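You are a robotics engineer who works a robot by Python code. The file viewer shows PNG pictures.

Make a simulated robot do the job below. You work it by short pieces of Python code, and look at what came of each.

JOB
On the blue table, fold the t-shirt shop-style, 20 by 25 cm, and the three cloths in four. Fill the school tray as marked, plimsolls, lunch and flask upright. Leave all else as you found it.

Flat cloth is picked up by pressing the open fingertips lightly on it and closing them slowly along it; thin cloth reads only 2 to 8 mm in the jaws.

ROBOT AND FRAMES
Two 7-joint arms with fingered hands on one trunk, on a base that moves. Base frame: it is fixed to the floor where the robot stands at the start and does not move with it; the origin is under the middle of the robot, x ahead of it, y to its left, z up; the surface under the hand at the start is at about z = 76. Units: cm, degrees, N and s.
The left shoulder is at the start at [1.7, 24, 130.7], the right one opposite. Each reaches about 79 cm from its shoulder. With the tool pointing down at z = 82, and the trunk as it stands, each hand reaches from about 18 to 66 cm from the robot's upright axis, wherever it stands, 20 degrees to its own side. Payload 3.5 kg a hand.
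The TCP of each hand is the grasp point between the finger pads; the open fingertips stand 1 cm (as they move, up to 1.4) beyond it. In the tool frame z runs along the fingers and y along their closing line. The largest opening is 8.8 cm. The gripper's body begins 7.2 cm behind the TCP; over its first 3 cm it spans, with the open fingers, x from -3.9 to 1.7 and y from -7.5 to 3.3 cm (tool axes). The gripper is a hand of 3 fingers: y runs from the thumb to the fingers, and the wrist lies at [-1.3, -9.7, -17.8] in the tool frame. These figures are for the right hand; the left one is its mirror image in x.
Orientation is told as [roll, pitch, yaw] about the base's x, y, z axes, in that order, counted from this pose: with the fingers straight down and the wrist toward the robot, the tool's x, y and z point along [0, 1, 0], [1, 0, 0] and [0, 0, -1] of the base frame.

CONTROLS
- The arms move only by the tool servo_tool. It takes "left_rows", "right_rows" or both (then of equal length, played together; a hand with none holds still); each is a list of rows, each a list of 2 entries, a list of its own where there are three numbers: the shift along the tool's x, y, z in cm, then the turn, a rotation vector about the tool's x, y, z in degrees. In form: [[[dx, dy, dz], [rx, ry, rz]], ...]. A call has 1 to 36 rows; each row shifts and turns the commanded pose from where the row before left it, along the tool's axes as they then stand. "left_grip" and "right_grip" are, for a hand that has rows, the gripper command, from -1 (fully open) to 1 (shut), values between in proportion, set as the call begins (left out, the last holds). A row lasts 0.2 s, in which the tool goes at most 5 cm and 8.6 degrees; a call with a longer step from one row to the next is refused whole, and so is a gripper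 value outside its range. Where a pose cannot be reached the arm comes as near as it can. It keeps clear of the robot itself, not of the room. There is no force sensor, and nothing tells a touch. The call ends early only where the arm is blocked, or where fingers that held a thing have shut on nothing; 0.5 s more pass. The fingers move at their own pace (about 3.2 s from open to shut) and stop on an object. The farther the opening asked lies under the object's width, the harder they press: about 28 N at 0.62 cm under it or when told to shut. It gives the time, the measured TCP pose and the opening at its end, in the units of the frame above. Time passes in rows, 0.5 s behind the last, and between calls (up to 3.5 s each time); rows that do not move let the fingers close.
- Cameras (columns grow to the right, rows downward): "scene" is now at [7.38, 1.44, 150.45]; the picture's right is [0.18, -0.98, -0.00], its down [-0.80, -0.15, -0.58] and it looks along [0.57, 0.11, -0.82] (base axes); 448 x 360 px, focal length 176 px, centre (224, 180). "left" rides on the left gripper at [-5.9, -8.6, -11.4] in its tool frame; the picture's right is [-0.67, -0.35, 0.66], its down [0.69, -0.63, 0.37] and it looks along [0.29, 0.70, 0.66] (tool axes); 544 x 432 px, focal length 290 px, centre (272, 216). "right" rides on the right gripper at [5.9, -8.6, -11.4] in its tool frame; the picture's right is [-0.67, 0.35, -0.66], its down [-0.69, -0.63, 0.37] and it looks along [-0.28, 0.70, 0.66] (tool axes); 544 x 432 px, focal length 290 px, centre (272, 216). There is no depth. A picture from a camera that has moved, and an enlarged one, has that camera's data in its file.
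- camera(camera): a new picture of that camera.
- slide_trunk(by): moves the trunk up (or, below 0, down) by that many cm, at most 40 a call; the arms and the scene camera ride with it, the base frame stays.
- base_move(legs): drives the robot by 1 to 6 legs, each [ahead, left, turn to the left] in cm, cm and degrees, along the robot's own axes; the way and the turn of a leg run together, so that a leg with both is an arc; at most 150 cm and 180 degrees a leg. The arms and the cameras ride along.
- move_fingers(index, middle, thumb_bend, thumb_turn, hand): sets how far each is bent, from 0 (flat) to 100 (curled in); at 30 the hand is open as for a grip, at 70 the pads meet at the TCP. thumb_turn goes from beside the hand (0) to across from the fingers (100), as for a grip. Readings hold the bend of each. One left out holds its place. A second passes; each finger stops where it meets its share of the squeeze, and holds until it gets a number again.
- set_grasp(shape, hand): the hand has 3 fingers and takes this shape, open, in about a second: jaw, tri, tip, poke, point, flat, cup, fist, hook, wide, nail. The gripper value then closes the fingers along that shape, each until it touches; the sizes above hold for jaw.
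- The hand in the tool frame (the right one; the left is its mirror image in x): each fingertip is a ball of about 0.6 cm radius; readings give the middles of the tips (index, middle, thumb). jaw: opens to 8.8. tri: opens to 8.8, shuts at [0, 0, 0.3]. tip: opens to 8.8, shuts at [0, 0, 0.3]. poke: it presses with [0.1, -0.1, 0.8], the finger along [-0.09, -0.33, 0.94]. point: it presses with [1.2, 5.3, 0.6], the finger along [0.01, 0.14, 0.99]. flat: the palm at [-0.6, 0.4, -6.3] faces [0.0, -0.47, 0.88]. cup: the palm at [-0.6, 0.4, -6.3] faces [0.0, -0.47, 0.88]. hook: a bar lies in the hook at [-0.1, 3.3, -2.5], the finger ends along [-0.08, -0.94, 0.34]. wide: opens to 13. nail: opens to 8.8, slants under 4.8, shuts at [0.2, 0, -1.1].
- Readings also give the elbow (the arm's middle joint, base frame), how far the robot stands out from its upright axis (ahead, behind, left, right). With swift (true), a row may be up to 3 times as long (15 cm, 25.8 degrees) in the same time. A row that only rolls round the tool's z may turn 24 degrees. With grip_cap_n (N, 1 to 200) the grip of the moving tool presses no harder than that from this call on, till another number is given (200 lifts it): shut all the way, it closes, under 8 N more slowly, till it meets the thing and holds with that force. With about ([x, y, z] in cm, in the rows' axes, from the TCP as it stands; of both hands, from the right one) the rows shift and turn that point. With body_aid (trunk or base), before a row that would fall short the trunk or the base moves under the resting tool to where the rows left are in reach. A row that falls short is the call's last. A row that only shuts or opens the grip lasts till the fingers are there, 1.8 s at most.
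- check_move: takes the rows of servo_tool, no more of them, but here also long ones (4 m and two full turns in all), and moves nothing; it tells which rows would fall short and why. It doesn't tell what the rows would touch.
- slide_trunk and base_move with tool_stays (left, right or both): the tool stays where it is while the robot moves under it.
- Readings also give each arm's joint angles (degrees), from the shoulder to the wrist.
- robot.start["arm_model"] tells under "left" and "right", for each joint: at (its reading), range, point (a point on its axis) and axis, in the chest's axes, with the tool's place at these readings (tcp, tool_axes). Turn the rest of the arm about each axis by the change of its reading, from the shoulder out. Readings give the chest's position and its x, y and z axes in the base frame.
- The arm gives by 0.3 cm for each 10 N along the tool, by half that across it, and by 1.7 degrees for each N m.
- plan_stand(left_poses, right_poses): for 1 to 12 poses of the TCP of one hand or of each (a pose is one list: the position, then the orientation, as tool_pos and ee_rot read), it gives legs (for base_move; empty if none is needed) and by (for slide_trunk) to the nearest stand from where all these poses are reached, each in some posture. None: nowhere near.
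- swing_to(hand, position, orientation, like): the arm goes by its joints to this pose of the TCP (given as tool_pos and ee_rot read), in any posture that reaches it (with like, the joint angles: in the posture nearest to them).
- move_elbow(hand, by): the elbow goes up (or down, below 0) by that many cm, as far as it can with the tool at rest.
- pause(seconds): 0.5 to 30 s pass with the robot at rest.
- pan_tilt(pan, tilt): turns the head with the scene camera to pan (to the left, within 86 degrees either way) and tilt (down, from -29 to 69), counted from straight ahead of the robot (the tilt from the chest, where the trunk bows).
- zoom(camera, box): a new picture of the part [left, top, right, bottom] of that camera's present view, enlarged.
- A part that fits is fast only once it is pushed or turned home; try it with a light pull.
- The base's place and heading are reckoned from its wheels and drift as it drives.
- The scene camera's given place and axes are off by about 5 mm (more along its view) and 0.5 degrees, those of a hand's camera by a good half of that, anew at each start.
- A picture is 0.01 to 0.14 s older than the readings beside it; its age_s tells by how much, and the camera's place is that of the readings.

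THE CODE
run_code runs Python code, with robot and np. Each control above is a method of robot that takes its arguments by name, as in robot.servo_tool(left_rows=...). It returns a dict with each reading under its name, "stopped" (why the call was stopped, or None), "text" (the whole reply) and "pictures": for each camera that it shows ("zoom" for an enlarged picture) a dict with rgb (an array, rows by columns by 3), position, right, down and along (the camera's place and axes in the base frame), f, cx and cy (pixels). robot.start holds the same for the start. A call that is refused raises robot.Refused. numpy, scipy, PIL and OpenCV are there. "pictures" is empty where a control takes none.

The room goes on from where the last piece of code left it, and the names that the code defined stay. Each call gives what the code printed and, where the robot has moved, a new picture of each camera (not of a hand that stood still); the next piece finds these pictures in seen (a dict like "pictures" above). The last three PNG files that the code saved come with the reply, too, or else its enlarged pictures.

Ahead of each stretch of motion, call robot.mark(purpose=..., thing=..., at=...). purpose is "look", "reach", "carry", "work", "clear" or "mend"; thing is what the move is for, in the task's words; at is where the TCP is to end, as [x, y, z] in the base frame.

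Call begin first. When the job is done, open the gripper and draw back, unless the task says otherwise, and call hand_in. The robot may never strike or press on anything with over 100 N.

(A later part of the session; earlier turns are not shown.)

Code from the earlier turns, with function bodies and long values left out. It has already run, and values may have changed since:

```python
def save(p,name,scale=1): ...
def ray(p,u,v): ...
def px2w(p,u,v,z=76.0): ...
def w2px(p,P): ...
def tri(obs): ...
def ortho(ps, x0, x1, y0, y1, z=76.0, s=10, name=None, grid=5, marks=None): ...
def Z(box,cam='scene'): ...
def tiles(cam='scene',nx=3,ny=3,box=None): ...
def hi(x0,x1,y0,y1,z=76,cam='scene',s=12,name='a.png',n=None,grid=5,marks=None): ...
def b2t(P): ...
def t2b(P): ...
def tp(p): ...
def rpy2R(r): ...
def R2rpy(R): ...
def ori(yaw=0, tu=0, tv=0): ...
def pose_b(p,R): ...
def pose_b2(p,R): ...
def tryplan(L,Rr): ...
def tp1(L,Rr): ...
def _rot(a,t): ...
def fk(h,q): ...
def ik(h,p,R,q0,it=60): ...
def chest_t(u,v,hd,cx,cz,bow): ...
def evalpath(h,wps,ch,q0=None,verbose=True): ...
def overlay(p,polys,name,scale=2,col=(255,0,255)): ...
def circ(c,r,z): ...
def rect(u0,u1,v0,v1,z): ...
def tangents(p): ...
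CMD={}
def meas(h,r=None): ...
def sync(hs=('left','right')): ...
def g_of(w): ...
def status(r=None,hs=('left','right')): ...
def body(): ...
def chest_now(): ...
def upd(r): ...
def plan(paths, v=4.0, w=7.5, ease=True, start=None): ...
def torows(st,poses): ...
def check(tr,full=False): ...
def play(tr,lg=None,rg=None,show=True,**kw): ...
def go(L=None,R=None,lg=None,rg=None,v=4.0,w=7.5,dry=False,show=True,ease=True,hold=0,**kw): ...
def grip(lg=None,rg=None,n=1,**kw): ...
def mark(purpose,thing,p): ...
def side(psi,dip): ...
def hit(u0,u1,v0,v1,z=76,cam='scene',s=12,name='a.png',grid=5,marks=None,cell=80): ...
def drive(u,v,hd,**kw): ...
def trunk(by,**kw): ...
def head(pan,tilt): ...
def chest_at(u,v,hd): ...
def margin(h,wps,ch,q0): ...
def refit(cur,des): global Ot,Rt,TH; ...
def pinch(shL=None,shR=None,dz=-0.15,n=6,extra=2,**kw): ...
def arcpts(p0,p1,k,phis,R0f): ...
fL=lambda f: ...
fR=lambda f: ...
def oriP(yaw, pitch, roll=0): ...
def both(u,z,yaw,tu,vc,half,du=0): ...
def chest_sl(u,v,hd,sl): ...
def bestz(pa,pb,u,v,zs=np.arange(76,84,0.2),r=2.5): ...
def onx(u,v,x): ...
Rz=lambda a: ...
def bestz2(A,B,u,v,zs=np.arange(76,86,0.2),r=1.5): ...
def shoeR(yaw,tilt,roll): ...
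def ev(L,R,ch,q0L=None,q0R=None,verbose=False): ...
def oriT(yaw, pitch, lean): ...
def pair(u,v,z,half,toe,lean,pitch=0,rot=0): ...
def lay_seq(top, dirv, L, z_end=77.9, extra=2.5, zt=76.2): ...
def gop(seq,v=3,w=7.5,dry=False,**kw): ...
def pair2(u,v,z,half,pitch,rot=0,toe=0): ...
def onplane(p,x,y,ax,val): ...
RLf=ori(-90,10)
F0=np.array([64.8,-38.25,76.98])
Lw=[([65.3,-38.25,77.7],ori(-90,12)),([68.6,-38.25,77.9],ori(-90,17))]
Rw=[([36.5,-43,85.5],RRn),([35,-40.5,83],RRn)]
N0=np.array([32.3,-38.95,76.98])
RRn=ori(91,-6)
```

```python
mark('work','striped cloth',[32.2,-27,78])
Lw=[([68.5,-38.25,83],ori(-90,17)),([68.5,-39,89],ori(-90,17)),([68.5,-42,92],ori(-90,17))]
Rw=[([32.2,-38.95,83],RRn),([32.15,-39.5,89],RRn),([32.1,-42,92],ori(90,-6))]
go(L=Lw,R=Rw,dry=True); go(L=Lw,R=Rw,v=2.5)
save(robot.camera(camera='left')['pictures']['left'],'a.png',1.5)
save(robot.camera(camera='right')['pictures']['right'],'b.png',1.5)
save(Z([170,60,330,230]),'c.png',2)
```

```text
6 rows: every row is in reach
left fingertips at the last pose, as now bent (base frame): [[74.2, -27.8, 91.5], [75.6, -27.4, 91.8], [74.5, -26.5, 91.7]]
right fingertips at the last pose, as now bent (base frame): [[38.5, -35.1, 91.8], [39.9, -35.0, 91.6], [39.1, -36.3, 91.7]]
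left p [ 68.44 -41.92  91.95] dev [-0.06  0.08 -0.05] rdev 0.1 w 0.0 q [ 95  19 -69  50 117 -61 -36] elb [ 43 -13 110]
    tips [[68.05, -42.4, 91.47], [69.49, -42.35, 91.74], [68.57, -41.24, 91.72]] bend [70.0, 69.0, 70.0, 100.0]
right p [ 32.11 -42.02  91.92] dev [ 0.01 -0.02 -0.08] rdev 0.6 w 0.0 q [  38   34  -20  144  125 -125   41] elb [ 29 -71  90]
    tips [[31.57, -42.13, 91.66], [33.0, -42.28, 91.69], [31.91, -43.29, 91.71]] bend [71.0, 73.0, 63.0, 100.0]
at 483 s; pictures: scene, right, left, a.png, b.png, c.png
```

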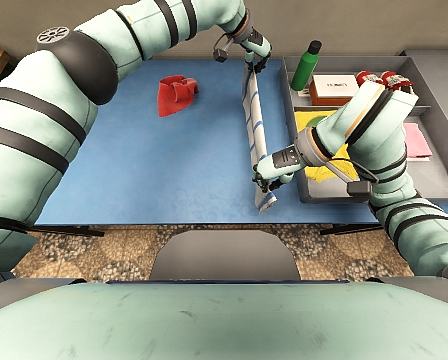

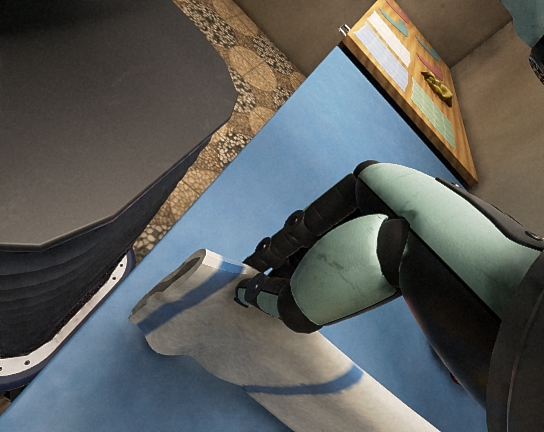

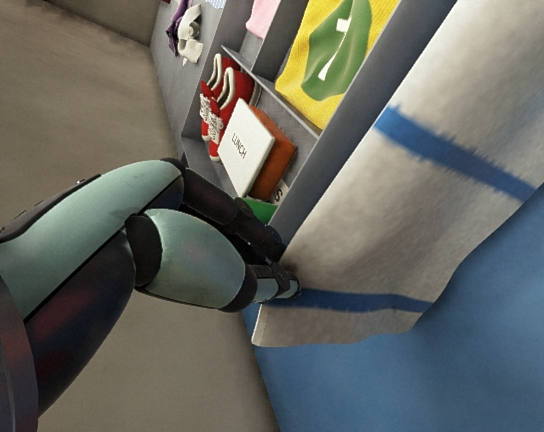

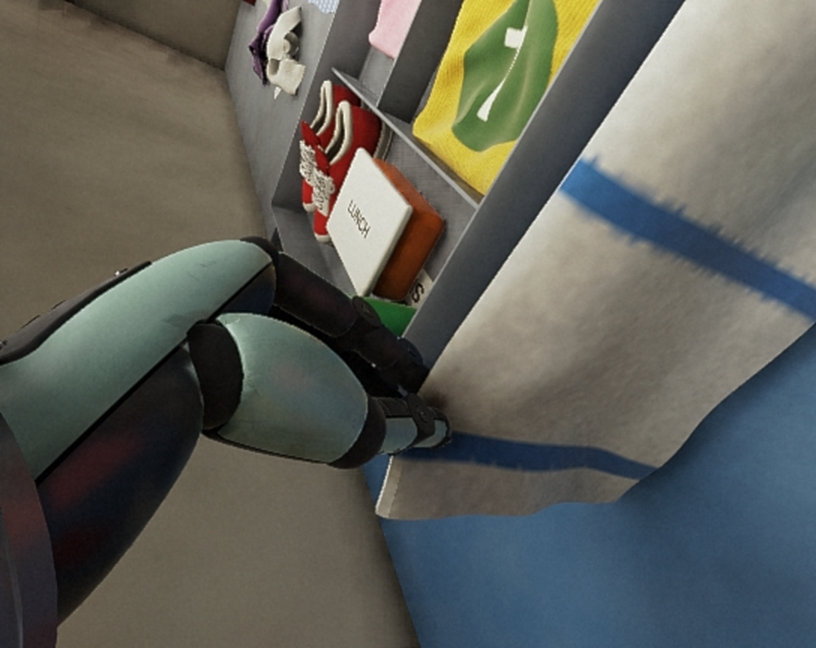

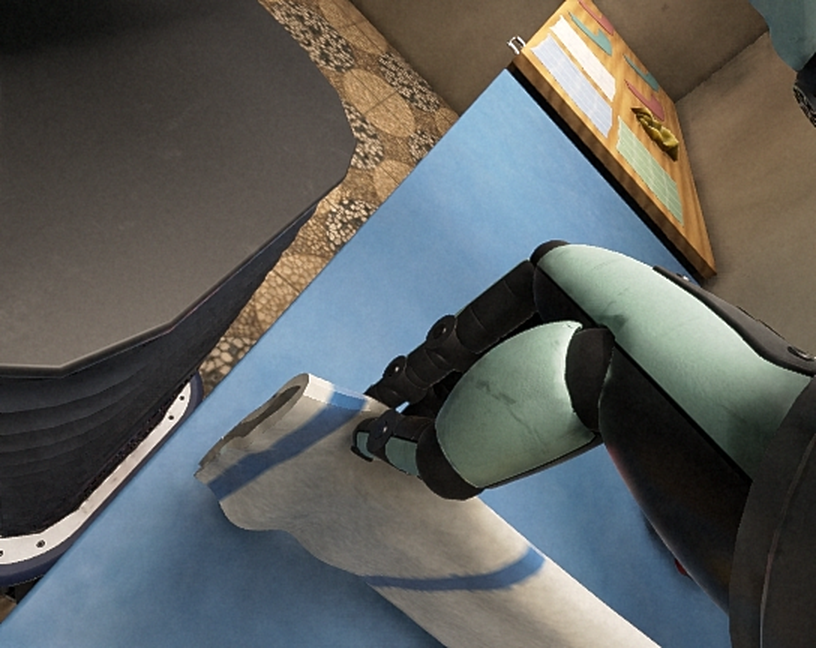

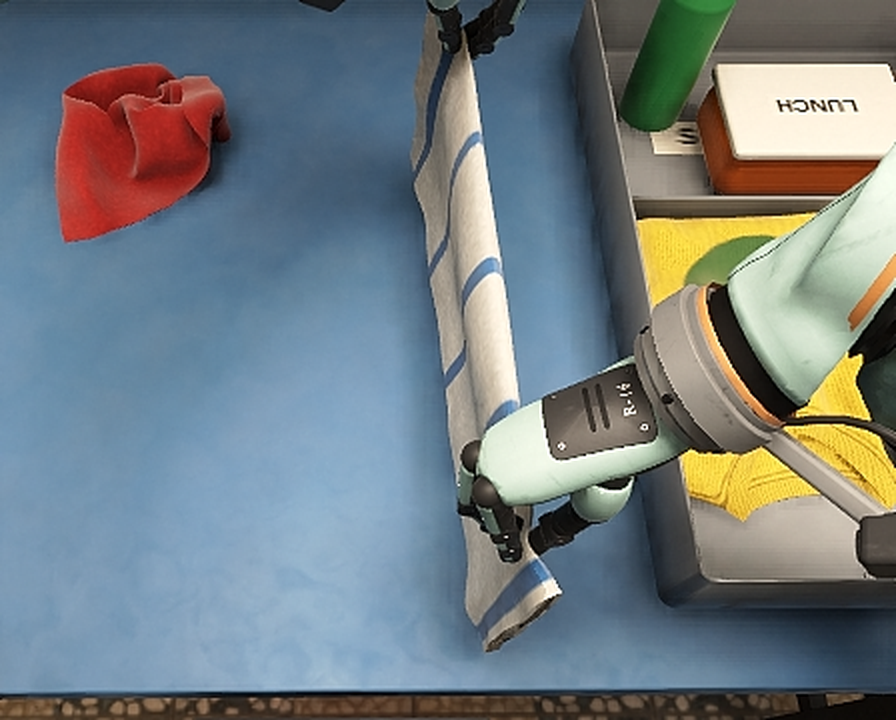

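```python
tL=CMD['left'][0].copy(); tR=CMD['right'][0].copy()
Lw=[];Rw=[]
for (f,p),(f2,q) in zip(lay_seq(tL,[0,1],13.8,z_end=78.0,extra=2.0),lay_seq(tR,[0,1],13.8,z_end=78.0,extra=2.0)):
    Lw.append((p,ori(-90,17-4*f,-18*f))); Rw.append((q,ori(90,-6,-18*f)))
print(np.round([a for a,b in Lw],1))
_=evalpath('right',Rw,chest_now(),[38,34,-20,144,125,-125,41])
_=evalpath('right',[CMD['right']],chest_now(),[55,55,-74,132,79,-56,10])
go(L=Lw,R=Rw,dry=True);
```

```text
[[ 68.5 -40.   90.5]
 [ 68.5 -36.4  88.1]
 [ 68.5 -32.3  85.2]
 [ 68.5 -28.8  81.9]
 [ 68.5 -26.6  79.2]
 [ 68.5 -25.7  78. ]]
right [ 32.1 -40.   90.5] err 0.1 0 q [  38   27  -24  142  123 -135   48] elb [ 29 -67  88] wr [ 35 -49 108]
right [ 32.1 -36.4  88.1] err 0.0 0 q [  39   21  -33  138  114 -135   48] elb [ 29 -64  87] wr [ 35 -44 106]
right [ 32.1 -32.3  85.2] err 0.0 0 q [  40   15  -42  130  104 -134   47] elb [ 29 -61  86] wr [ 35 -39 104]
right [ 32.1 -28.8  81.9] err 0.0 0 q [  40    9  -47  121   94 -133   43] elb [ 29 -57  85] wr [ 35 -34 101]
right [ 32.1 -26.6  79.2] err 0.0 0 q [  40    5  -51  114   88 -130   40] elb [ 28 -55  85] wr [ 35 -31  99]
right [ 32.1 -25.7  78. ] err 0.0 0 q [  42    4  -53  110   86 -128   39] elb [ 29 -55  85] wr [ 35 -29  98]
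right [ 32.1 -42.   92. ] err 0.5 1 q [  35   21  -14  142  141 -153   58] elb [ 27 -65  86] wr [ 36 -51 109]
7 rows: every row is in reach
left fingertips at the last pose, as now bent (base frame): [[70.8, -12.0, 77.7], [72.2, -11.6, 77.8], [71.1, -10.7, 77.5]]
right fingertips at the last pose, as now bent (base frame): [[35.0, -19.2, 77.7], [36.4, -19.1, 77.7], [35.7, -20.2, 78.1]]
at 483 s; pictures: scene
```

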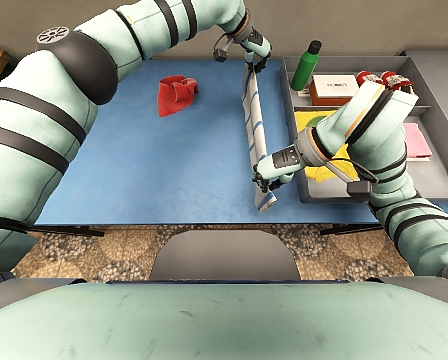

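```python
r=upd(robot.move_elbow(hand='right',by=16)); print(r['stopped'], r['text'][:200]); status(r,['right'])
```

```text
None clock: 483.6
left_tool_pos: [74.44, -27.27, 91.94]
left_ee_rot: [17.0, 0.0, -78.0]
left_gripper_width: 0.0
left_shape: jaw
left_bend: [70.0, 69.0, 70.0, 100.0]
left_fingertips: [[-0.51, 0.48, 0.35], [
right p [ 32.11 -42.02  91.89] dev [ 0.01 -0.02 -0.11] rdev 0.6 w 0.0 q [  38   34  -20  144  125 -125   41] elb [ 29 -71  90]
    tips [[31.57, -42.13, 91.63], [33.0, -42.28, 91.66], [31.91, -43.29, 91.68]] bend [71.0, 73.0, 63.0, 100.0]
at 484 s; pictures: scene
```

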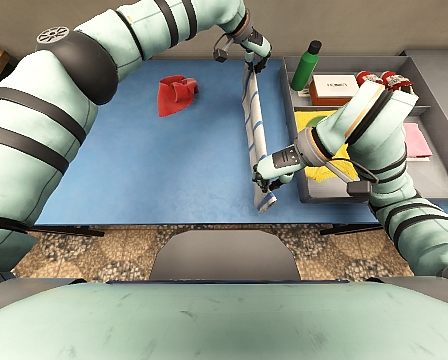

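```python
for v_,z_,tv in ((-40.5,91.5,-18),(-39.5,91,-18),(-40.5,91.5,-10)):
    for q_ in ([38,34,-20,144,125,-125,41],[75,55,-70,136,100,-65,10]):
        _=evalpath('right',[([32.1,v_,z_],ori(90,-6,tv))],chest_now(),q_)
```

```text
right [ 32.1 -40.5  91.5] err 0.0 0 q [  59   37  -41  139  126 -127   58] elb [ 37 -69  97] wr [ 35 -44 111]
right [ 32.1 -40.5  91.5] err 0.0 0 q [ 78  52 -61 140 115 -93  43] elb [ 39 -73 108] wr [ 35 -44 111]
right [ 32.1 -39.5  91. ] err 0.0 0 q [  60   35  -43  138  124 -127   58] elb [ 37 -68  96] wr [ 35 -43 111]
right [ 32.1 -39.5  91. ] err 0.0 0 q [ 91  54 -75 139 110 -77  39] elb [ 40 -71 113] wr [ 35 -43 111]
right [ 32.1 -40.5  91.5] err 0.0 0 q [  51   38  -34  142  122 -123   50] elb [ 34 -71  94] wr [ 35 -47 110]
right [ 32.1 -40.5  91.5] err 0.0 0 q [  54   41  -37  142  119 -116   46] elb [ 35 -72  96] wr [ 35 -47 110]
at 484 s; pictures: none, as the robot has not moved
```

```python
go(L=[([68.5,-40.7,91.6],ori(-90,17,-4))],R=[([32.1,-40.7,91.6],ori(90,-6,-18))],v=1.5,w=6)
r=upd(robot.move_elbow(hand='right',by=14)); status(r,['right'])
save(Z([170,60,330,230]),'c.png',2)
```

```text
left p [ 68.44 -40.59  91.52] dev [-0.06  0.11 -0.08] rdev 0.5 w 0.0 q [ 92  23 -67  54 117 -58 -39] elb [ 43 -10 109]
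    tips [[68.05, -41.11, 91.07], [69.6, -41.12, 91.28], [68.58, -39.93, 91.24]] bend [70.0, 69.0, 70.0, 100.0]
right p [ 32.13 -40.73  91.51] dev [ 0.03 -0.03 -0.09] rdev 0.2 w 0.0 q [  58   37  -40  140  128 -129   59] elb [ 36 -69  97]
    tips [[31.65, -40.81, 91.37], [33.01, -41.05, 91.37], [31.94, -42.01, 91.71]] bend [71.0, 73.0, 63.0, 100.0]
right p [ 32.06 -40.73  91.48] dev [-0.04 -0.03 -0.12] rdev 0.2 w 0.0 q [ 81  54 -64 141 114 -88  41] elb [ 39 -73 110]
    tips [[31.58, -40.81, 91.34], [32.94, -41.04, 91.34], [31.87, -42.01, 91.67]] bend [71.0, 73.0, 63.0, 100.0]
at 487 s; pictures: scene, right, left, c.png
```

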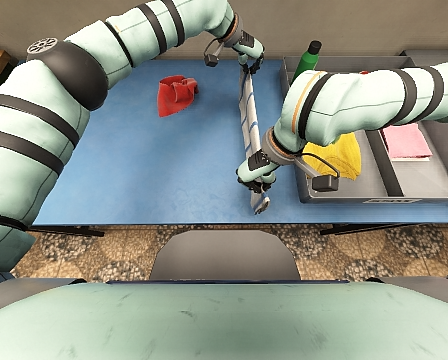

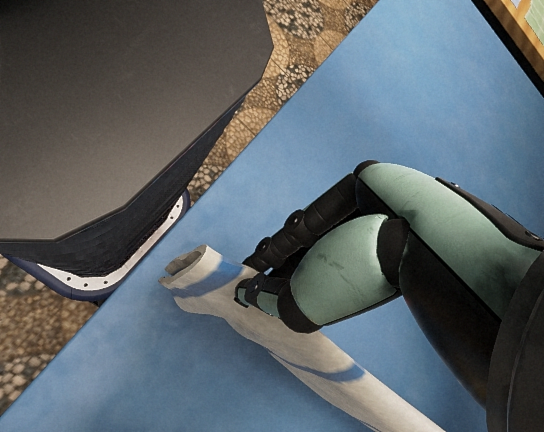

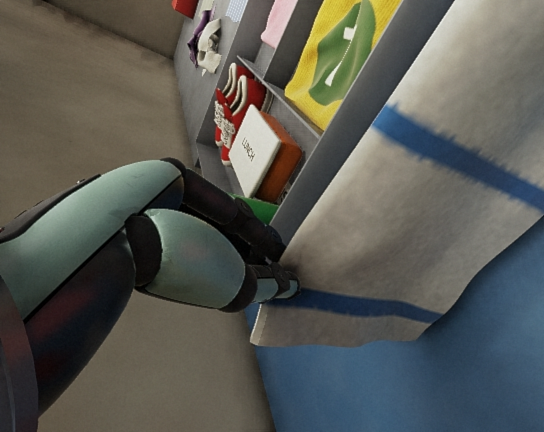

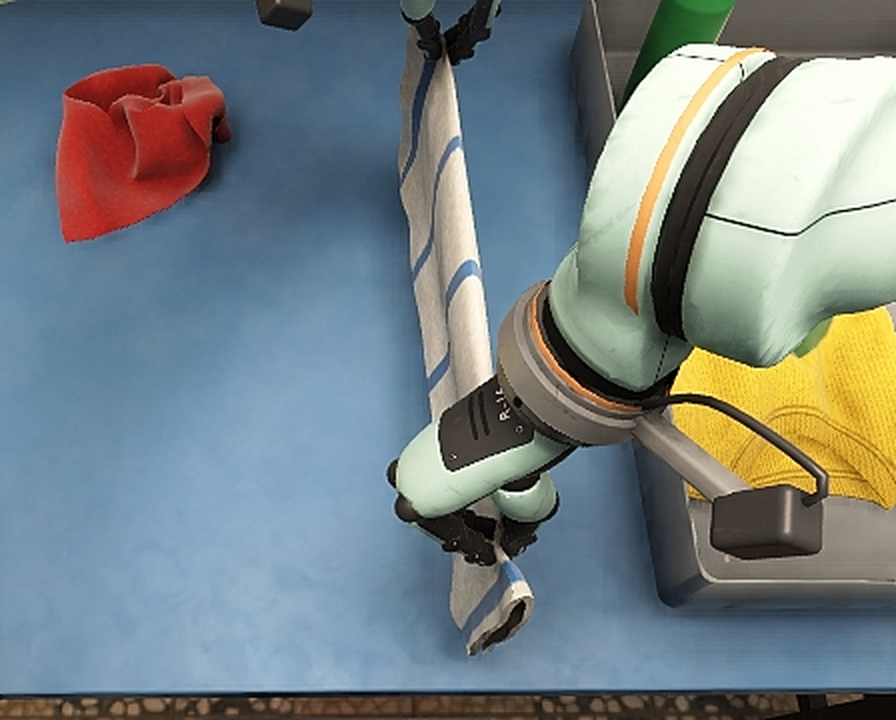

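```python
pts=[(-39.2,90.3,5),(-35.7,88.0,7),(-31.7,85.1,10),(-28.3,81.9,13),(-26.2,79.3,16),(-25.2,78.0,18)]
Lw=[([68.4,v,z],ori(-90,17-t/4,-t)) for v,z,t in pts]; Rw=[([32.1,v,z],ori(90,-6,-18)) for v,z,t in pts]
go(L=Lw,R=Rw,dry=True); go(L=Lw,R=Rw,v=2.0)
save(robot.camera(camera='left')['pictures']['left'],'a.png',1.5)
save(robot.camera(camera='right')['pictures']['right'],'b.png',1.5)
save(Z([160,80,300,230]),'c.png',2)
```

```text
7 rows: every row is in reach
left fingertips at the last pose, as now bent (base frame): [[70.6, -11.5, 77.7], [72.0, -11.2, 77.8], [70.9, -10.3, 77.5]]
right fingertips at the last pose, as now bent (base frame): [[34.9, -18.7, 77.8], [36.3, -18.6, 77.7], [35.6, -19.7, 78.1]]
left p [ 68.37 -25.18  77.94] dev [-0.03  0.02 -0.06] rdev 0.2 w 0.0 q [ 67  30 -49  44 136 -67 -76] elb [39 -2 98]
    tips [[67.96, -25.82, 77.78], [69.49, -25.71, 77.81], [68.51, -24.61, 77.5]] bend [70.0, 69.0, 70.0, 100.0]
right p [ 32.06 -25.18  77.93] dev [-0.04  0.02 -0.07] rdev 0.3 w 0.0 q [ 74  19 -80 110  88 -84  42] elb [ 40 -57  99]
    tips [[31.53, -25.43, 77.74], [32.94, -25.5, 77.78], [31.87, -26.46, 78.12]] bend [71.0, 73.0, 63.0, 100.0]
at 491 s; pictures: scene, right, left, a.png, b.png, c.png
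```

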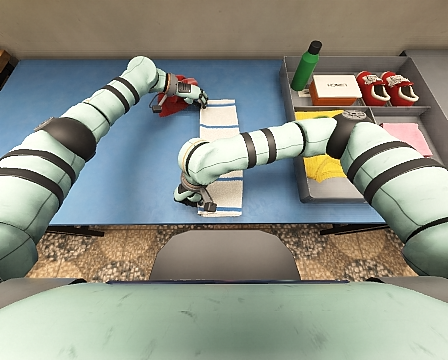

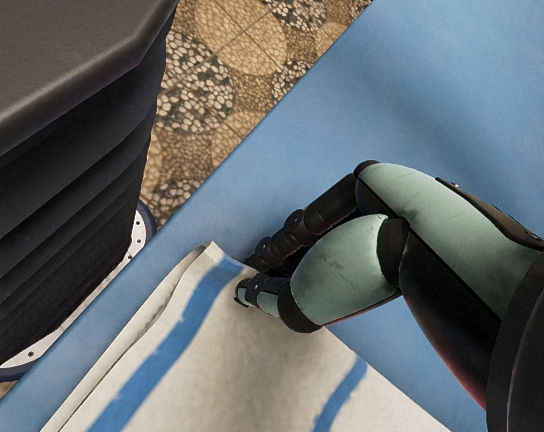

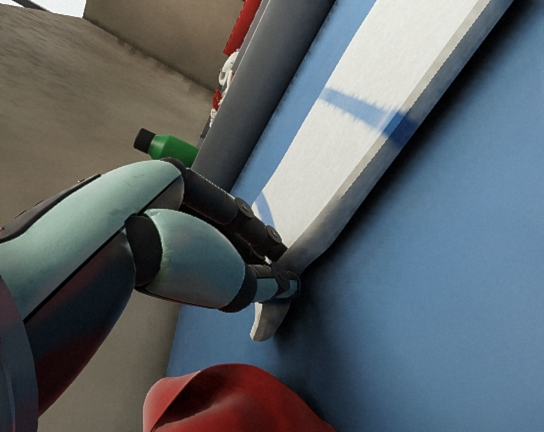

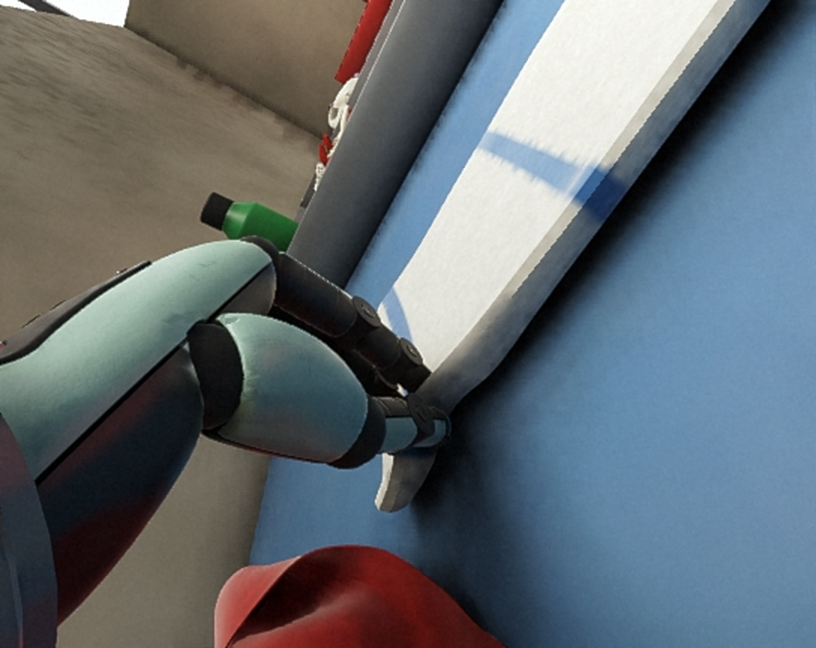

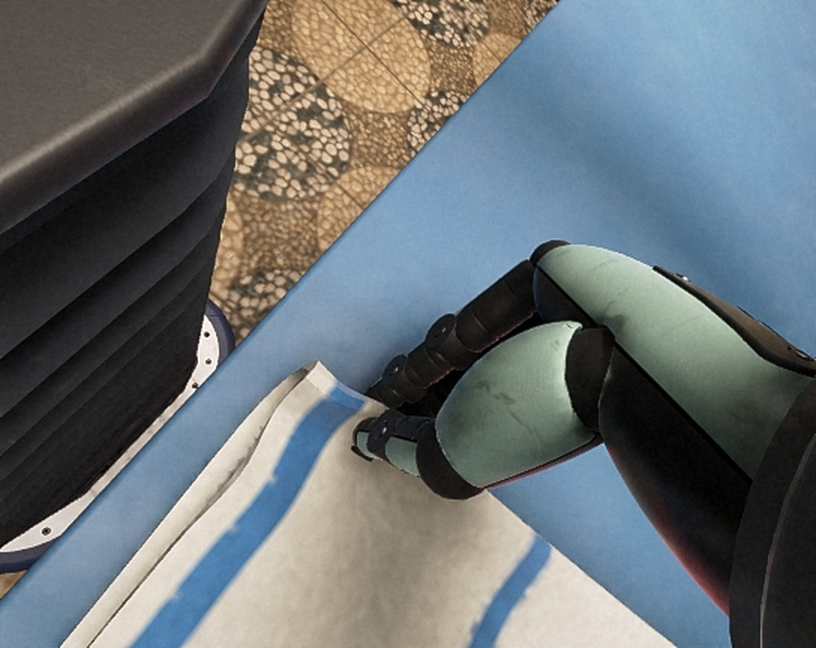

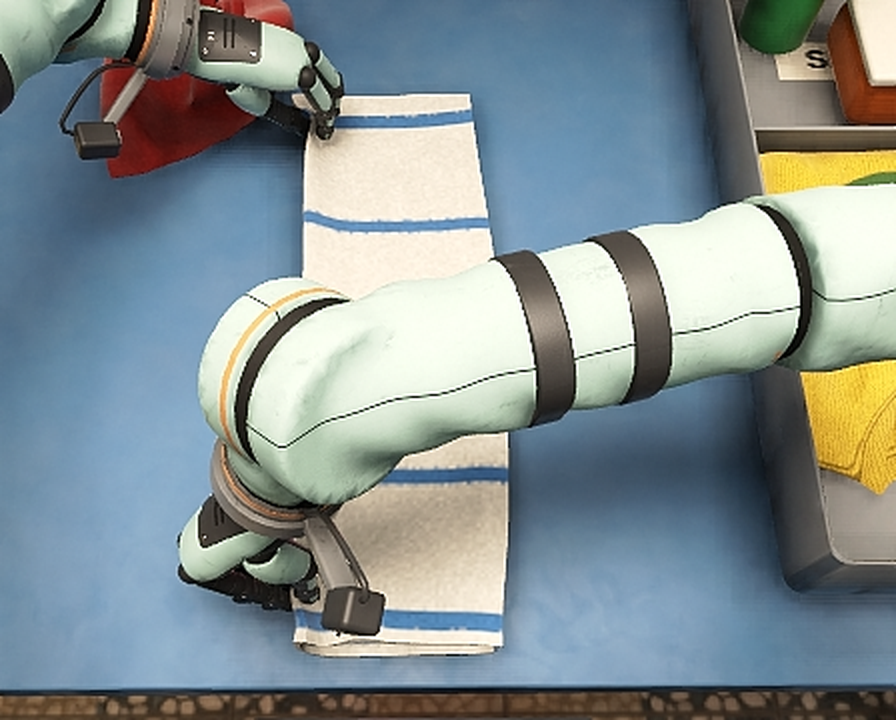

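```python
mark('clear','striped cloth',[34,-25,83])
pl,Rl=CMD['left']; pr,Rr=CMD['right']
dz=[(0.2,0.2),(0.4,0.45),(0.7,0.7),(0.9,1.0),(1.0,1.8),(1.0,3.0)]
tr={'left':[(pl+np.array([0,a,z]),Rl) for a,z in dz],'right':[(pr+np.array([0,a,z]),Rr) for a,z in dz]}
play(tr,lg=g_of(4.4),rg=g_of(4.4))
save(robot.camera(camera='left')['pictures']['left'],'a.png',1.5)
save(robot.camera(camera='right')['pictures']['right'],'b.png',1.5)
```

```text
left p [ 68.34 -24.11  80.87] dev [-0.06  0.09 -0.13] rdev 0.3 w 4.46 q [ 67  34 -49  51 135 -68 -71] elb [ 39   0 100]
    tips [[67.83, -26.92, 81.29], [69.22, -26.85, 81.65], [68.45, -21.56, 79.76]] bend [50.0, 50.0, 50.0, 100.0]
right p [ 32.03 -24.16  80.88] dev [-0.07  0.04 -0.12] rdev 0.3 w 4.4 q [ 79  18 -78 111  92 -86  45] elb [ 41 -56 101]
    tips [[31.46, -21.64, 79.69], [32.85, -21.7, 79.58], [32.13, -26.97, 81.55]] bend [49.0, 50.0, 50.0, 100.0]
at 492 s; pictures: scene, right, left, a.png, b.png
```

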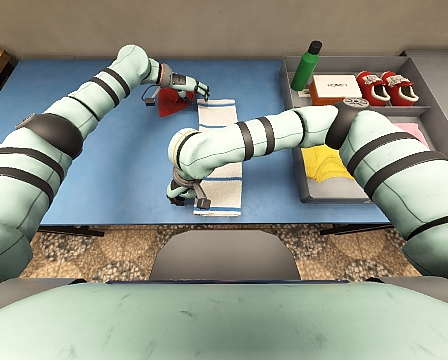

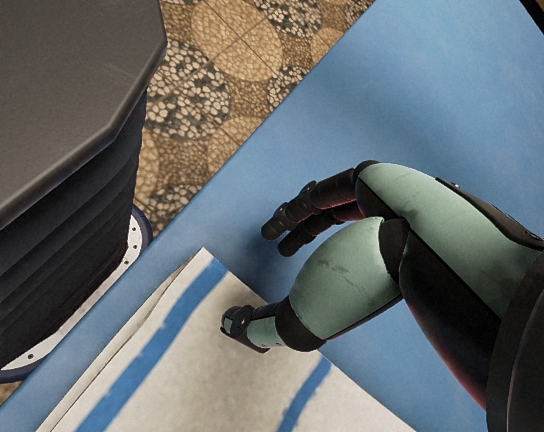

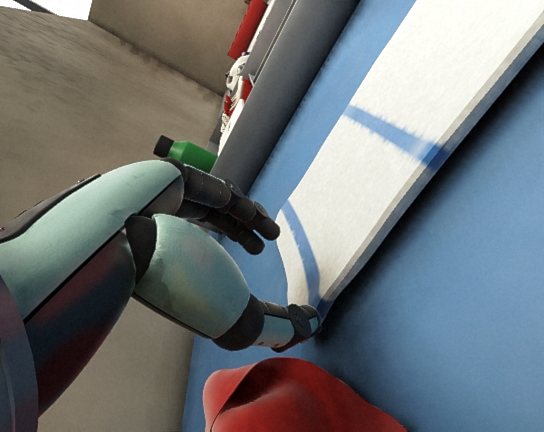

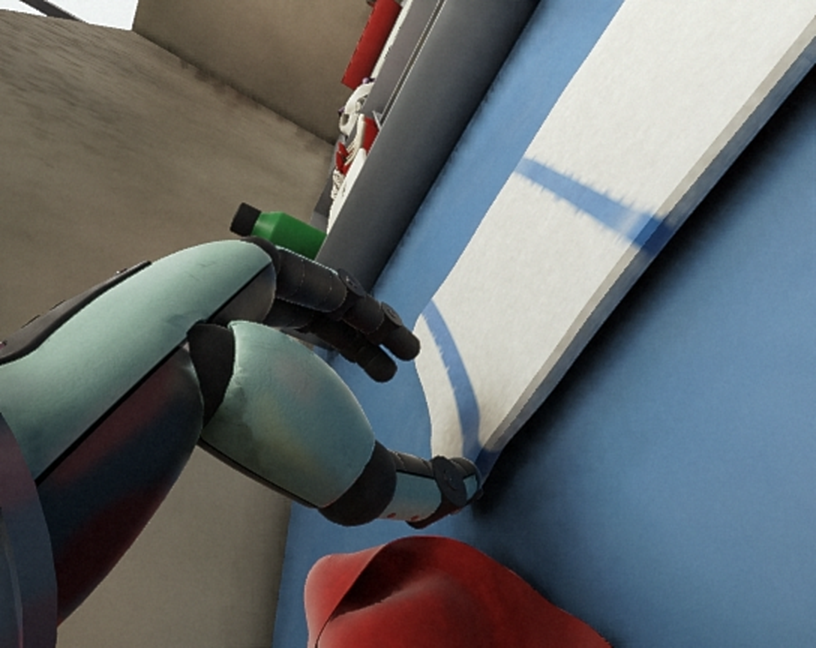

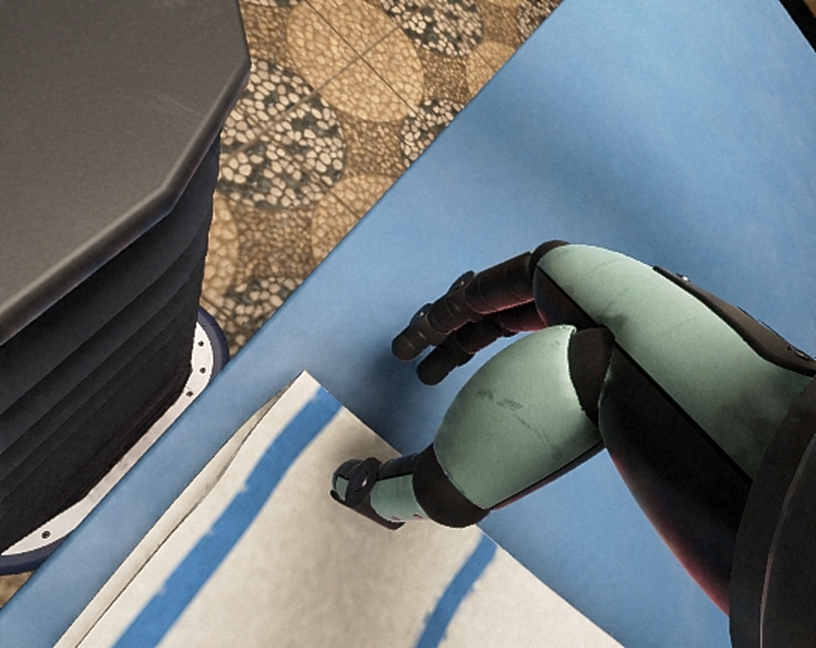

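```python
(a,Ra),(b,Rb)=pair(50.3,-31.4,77.4,5.3,5,16)
mark('reach','striped cloth',b)
Lw=[(CMD['left'][0]+[-1,0,3],Rl),([58,-22,86],oriT(-50,5,-18)),(a+[-0.5,4,7],Ra)]
Rw=[(CMD['right'][0]+[2,-3,3],Rr),([42,-36,86],oriT(50,0,0)),(b+[-0.5,-4,7],Rb)]
go(L=Lw,R=Rw,dry=True); go(L=Lw,R=Rw,v=4,w=8,lg=g_of(4.6),rg=g_of(4.6))
ts=hit(24,76,-50,-14,z=76.9,s=17,name='c.png',grid=2,cell=70)
pL=tp(robot.camera(camera='left')['pictures']['left']); pR=tp(robot.camera(camera='right')['pictures']['right'])
_=ortho(pL,40,76,-50,-14,z=76.9,s=20,name='a.png',grid=2)
_=ortho(pR,40,76,-50,-14,z=76.9,s=20,name='b.png',grid=2)
```

```text
15 rows: every row is in reach
left fingertips at the last pose, as now bent (base frame): [[54.9, -12.0, 84.1], [54.7, -10.6, 83.9], [49.3, -12.1, 84.1]]
right fingertips at the last pose, as now bent (base frame): [[58.5, -28.5, 84.1], [58.9, -29.8, 83.8], [53.2, -30.7, 84.0]]
left p [ 49.74 -22.05  84.34] dev [-0.06  0.05 -0.06] rdev 0.4 w 4.51 q [ 58  62 -62 131  54 -78 110] elb [ 32  12 103]
    tips [[52.59, -22.86, 84.18], [52.64, -21.49, 83.87], [46.81, -21.91, 84.02]] bend [49.0, 50.0, 50.0, 100.0]
right p [ 49.82 -40.68  84.26] dev [ 0.02  0.02 -0.14] rdev 0.3 w 4.51 q [ 54  51 -56 129  56 -89 110] elb [ 33 -75  98]
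    tips [[52.55, -39.88, 84.07], [52.74, -41.21, 83.77], [46.96, -40.94, 83.95]] bend [49.0, 49.0, 50.0, 100.0]
at 496 s; pictures: scene, right, left, c.png, a.png, b.png
```

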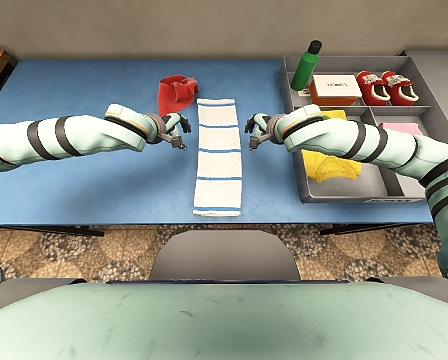

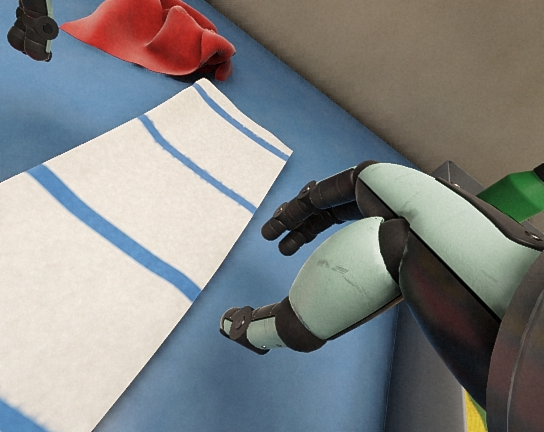

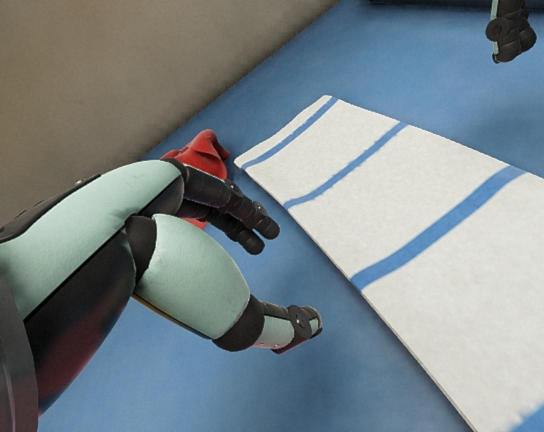

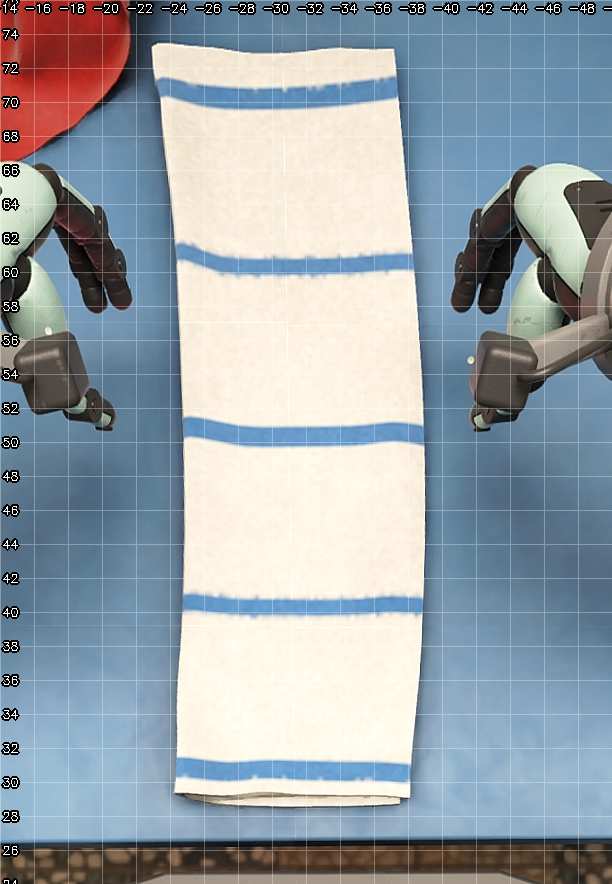

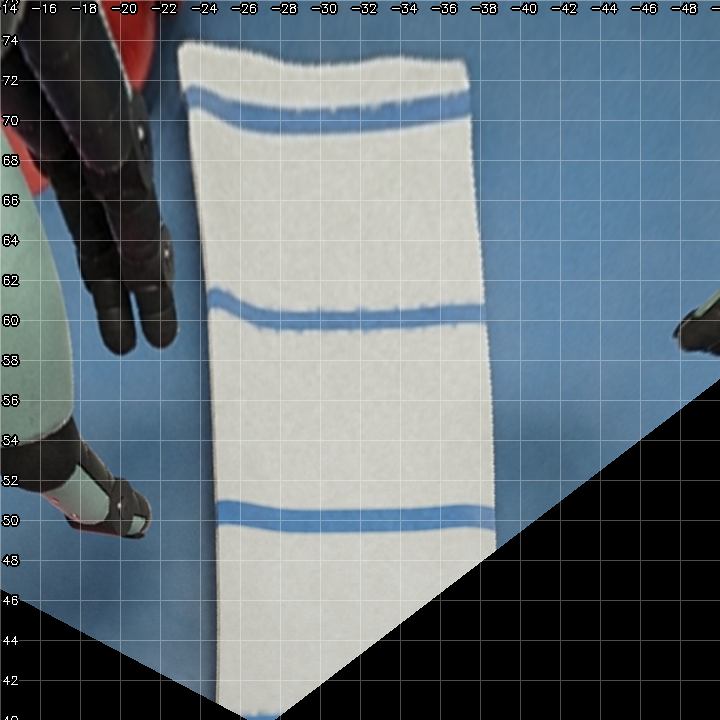

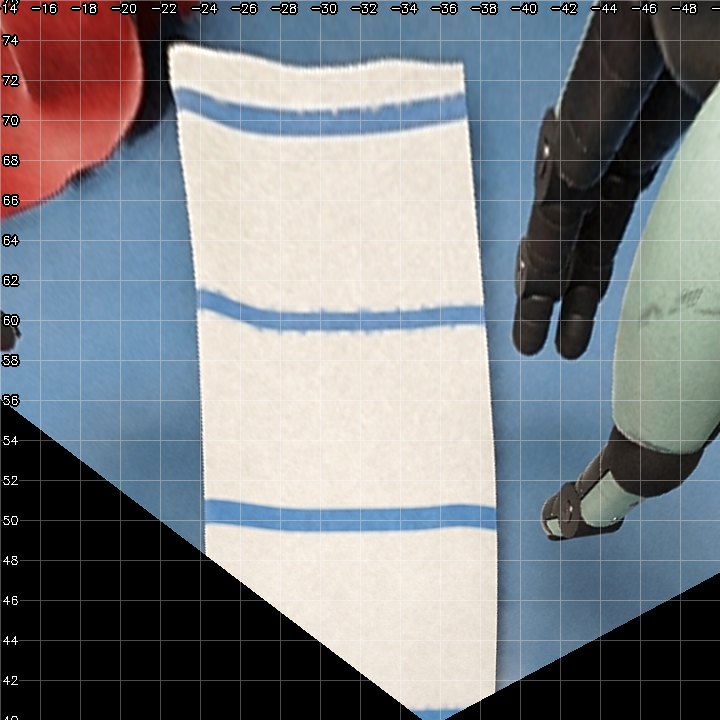

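```python
(a,Ra),(b,Rb)=pair(50.6,-31.55,77.28,5.05,4,17,rot=0.5)
go(L=[(a+[0,0.3,2],Ra),(a,Ra)],R=[(b+[0,-0.3,2],Rb),(b,Rb)],v=[3,1.5])
r=pinch(0,0,dz=-0.12)
save(robot.camera(camera='left')['pictures']['left'],'a.png',1.5)
save(robot.camera(camera='right')['pictures']['right'],'b.png',1.5)
save(Z([160,90,290,220]),'c.png',2)
```

```text
left p [ 50.47 -26.57  77.54] dev [-0.09 -0.07  0.26] rdev 0.4 w 4.48 q [ 54  49 -67 120  42 -76 112] elb [33  8 97]
    tips [[53.33, -27.32, 77.38], [53.34, -25.96, 77.05], [47.61, -26.48, 77.29]] bend [49.0, 50.0, 50.0, 100.0]
right p [ 50.66 -36.59  77.55] dev [0.01 0.01 0.27] rdev 0.2 w 4.54 q [ 51  40 -62 116  43 -83 108] elb [ 33 -71  94]
    tips [[53.39, -35.81, 77.36], [53.57, -37.13, 77.04], [47.79, -36.81, 77.25]] bend [49.0, 49.0, 50.0, 100.0]
left p [ 50.46 -26.48  77.47] dev [-0.1   0.02  0.31] rdev 0.3 w 0.0 q [ 54  49 -67 120  42 -76 112] elb [33  8 97]
    tips [[50.56, -27.07, 77.34], [50.78, -26.05, 77.15], [49.14, -26.71, 77.35]] bend [70.0, 71.0, 63.0, 100.0]
right p [ 50.6  -36.48  77.54] dev [-0.05  0.12  0.38] rdev 0.2 w 0.0 q [ 51  40 -62 116  43 -83 108] elb [ 33 -71  94]
    tips [[50.64, -35.81, 77.42], [51.09, -37.3, 77.13], [49.15, -36.44, 77.35]] bend [70.0, 71.0, 63.0, 100.0]
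at 502 s; pictures: scene, right, left, a.png, b.png, c.png
```

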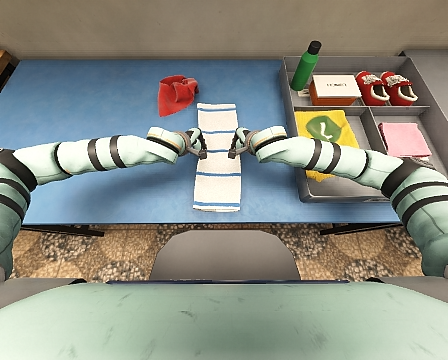

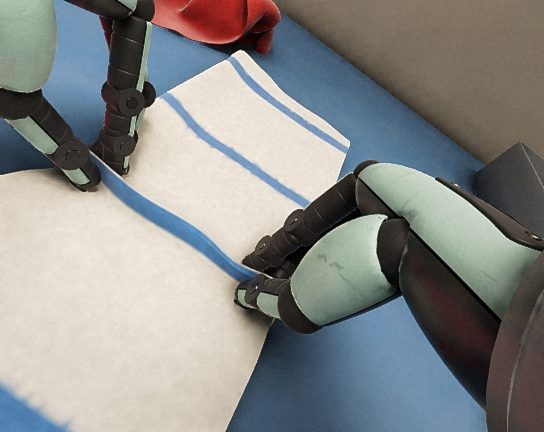

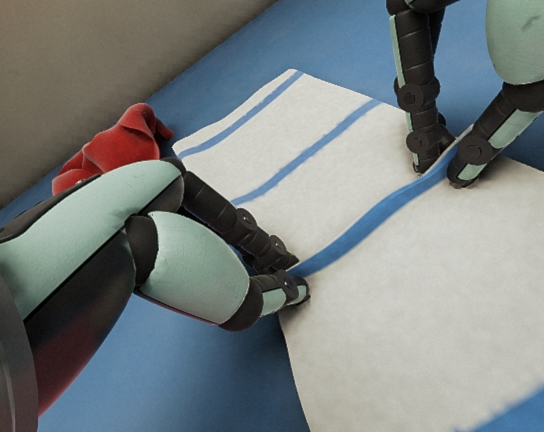

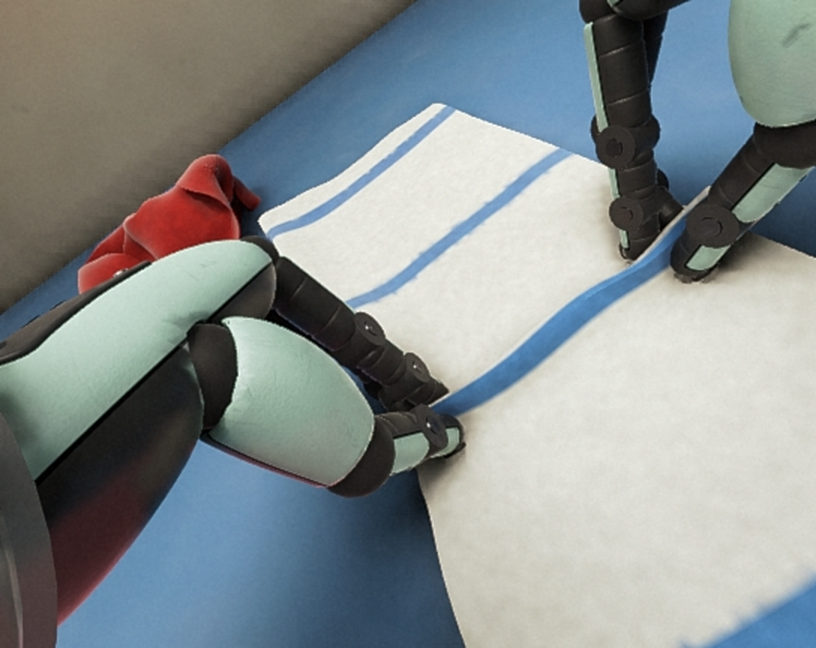

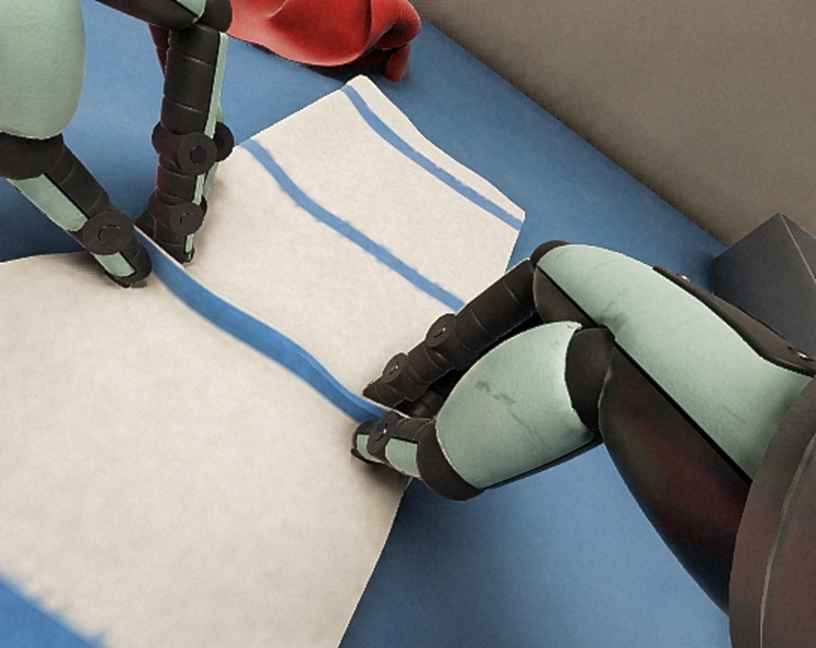

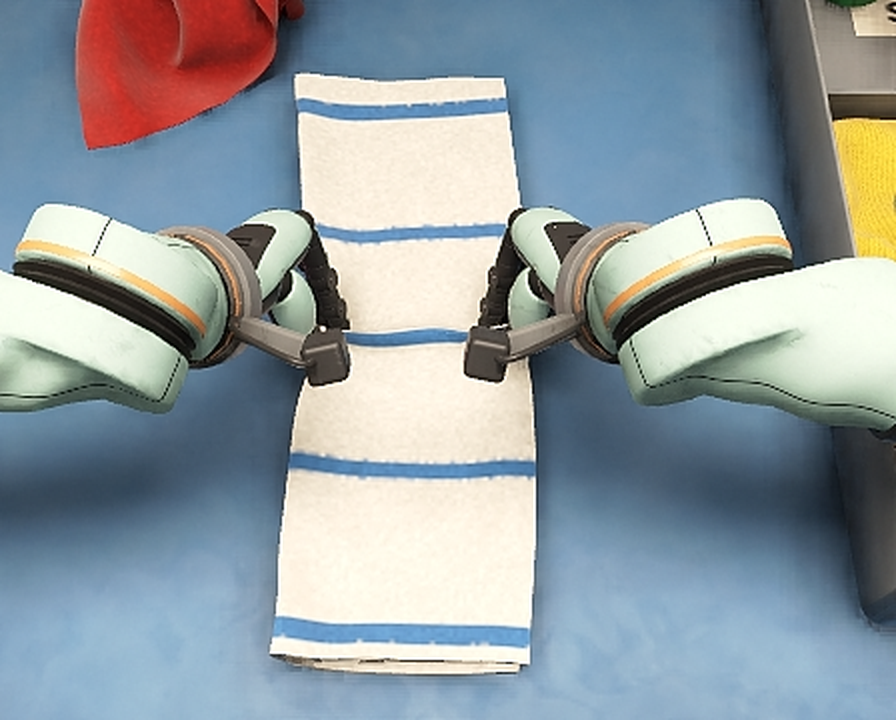

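```python
mark('work','striped cloth',[55,-38,106])
(a2,Ra2),(b2,Rb2)=pair(55,-33.5,106,5.1,4,17,10)
Lw=[(a+[0,0,10],Ra),(a+[0.5,0,22],Ra),(a2,Ra2)]; Rw=[(b+[0,0,10],Rb),(b+[0.5,0,22],Rb),(b2,Rb2)]
go(L=Lw,R=Rw,dry=True)
go(L=Lw,R=Rw,v=3)
save(robot.camera(camera='left')['pictures']['left'],'a.png',1.5)
save(robot.camera(camera='right')['pictures']['right'],'b.png',1.5)
save(Z([160,20,300,160]),'c.png',2)
```

```text
9 rows: every row is in reach
left fingertips at the last pose, as now bent (base frame): [[58.6, -17.3, 105.8], [58.7, -16.2, 105.7], [57.2, -17.3, 105.6]]
right fingertips at the last pose, as now bent (base frame): [[60.5, -26.0, 105.8], [61.3, -27.4, 105.6], [59.3, -26.9, 105.5]]
left p [ 54.94 -28.37 106.05] dev [-0.06  0.03  0.05] rdev 0.1 w 0.0 q [ 89  56 -52 124  85 -98 116] elb [ 39   6 114]
    tips [[55.15, -28.89, 105.91], [55.25, -27.85, 105.85], [53.76, -28.55, 105.7]] bend [70.0, 72.0, 64.0, 100.0]
right p [ 55.13 -38.53 105.88] dev [ 0.13  0.07 -0.12] rdev 0.2 w 0.0 q [  81   51  -43  124   86 -107  115] elb [ 39 -72 110]
    tips [[55.2, -37.86, 105.77], [55.55, -39.01, 105.57], [53.98, -38.47, 105.56]] bend [70.0, 71.0, 63.0, 100.0]
at 506 s; pictures: scene, right, left, a.png, b.png, c.png
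```

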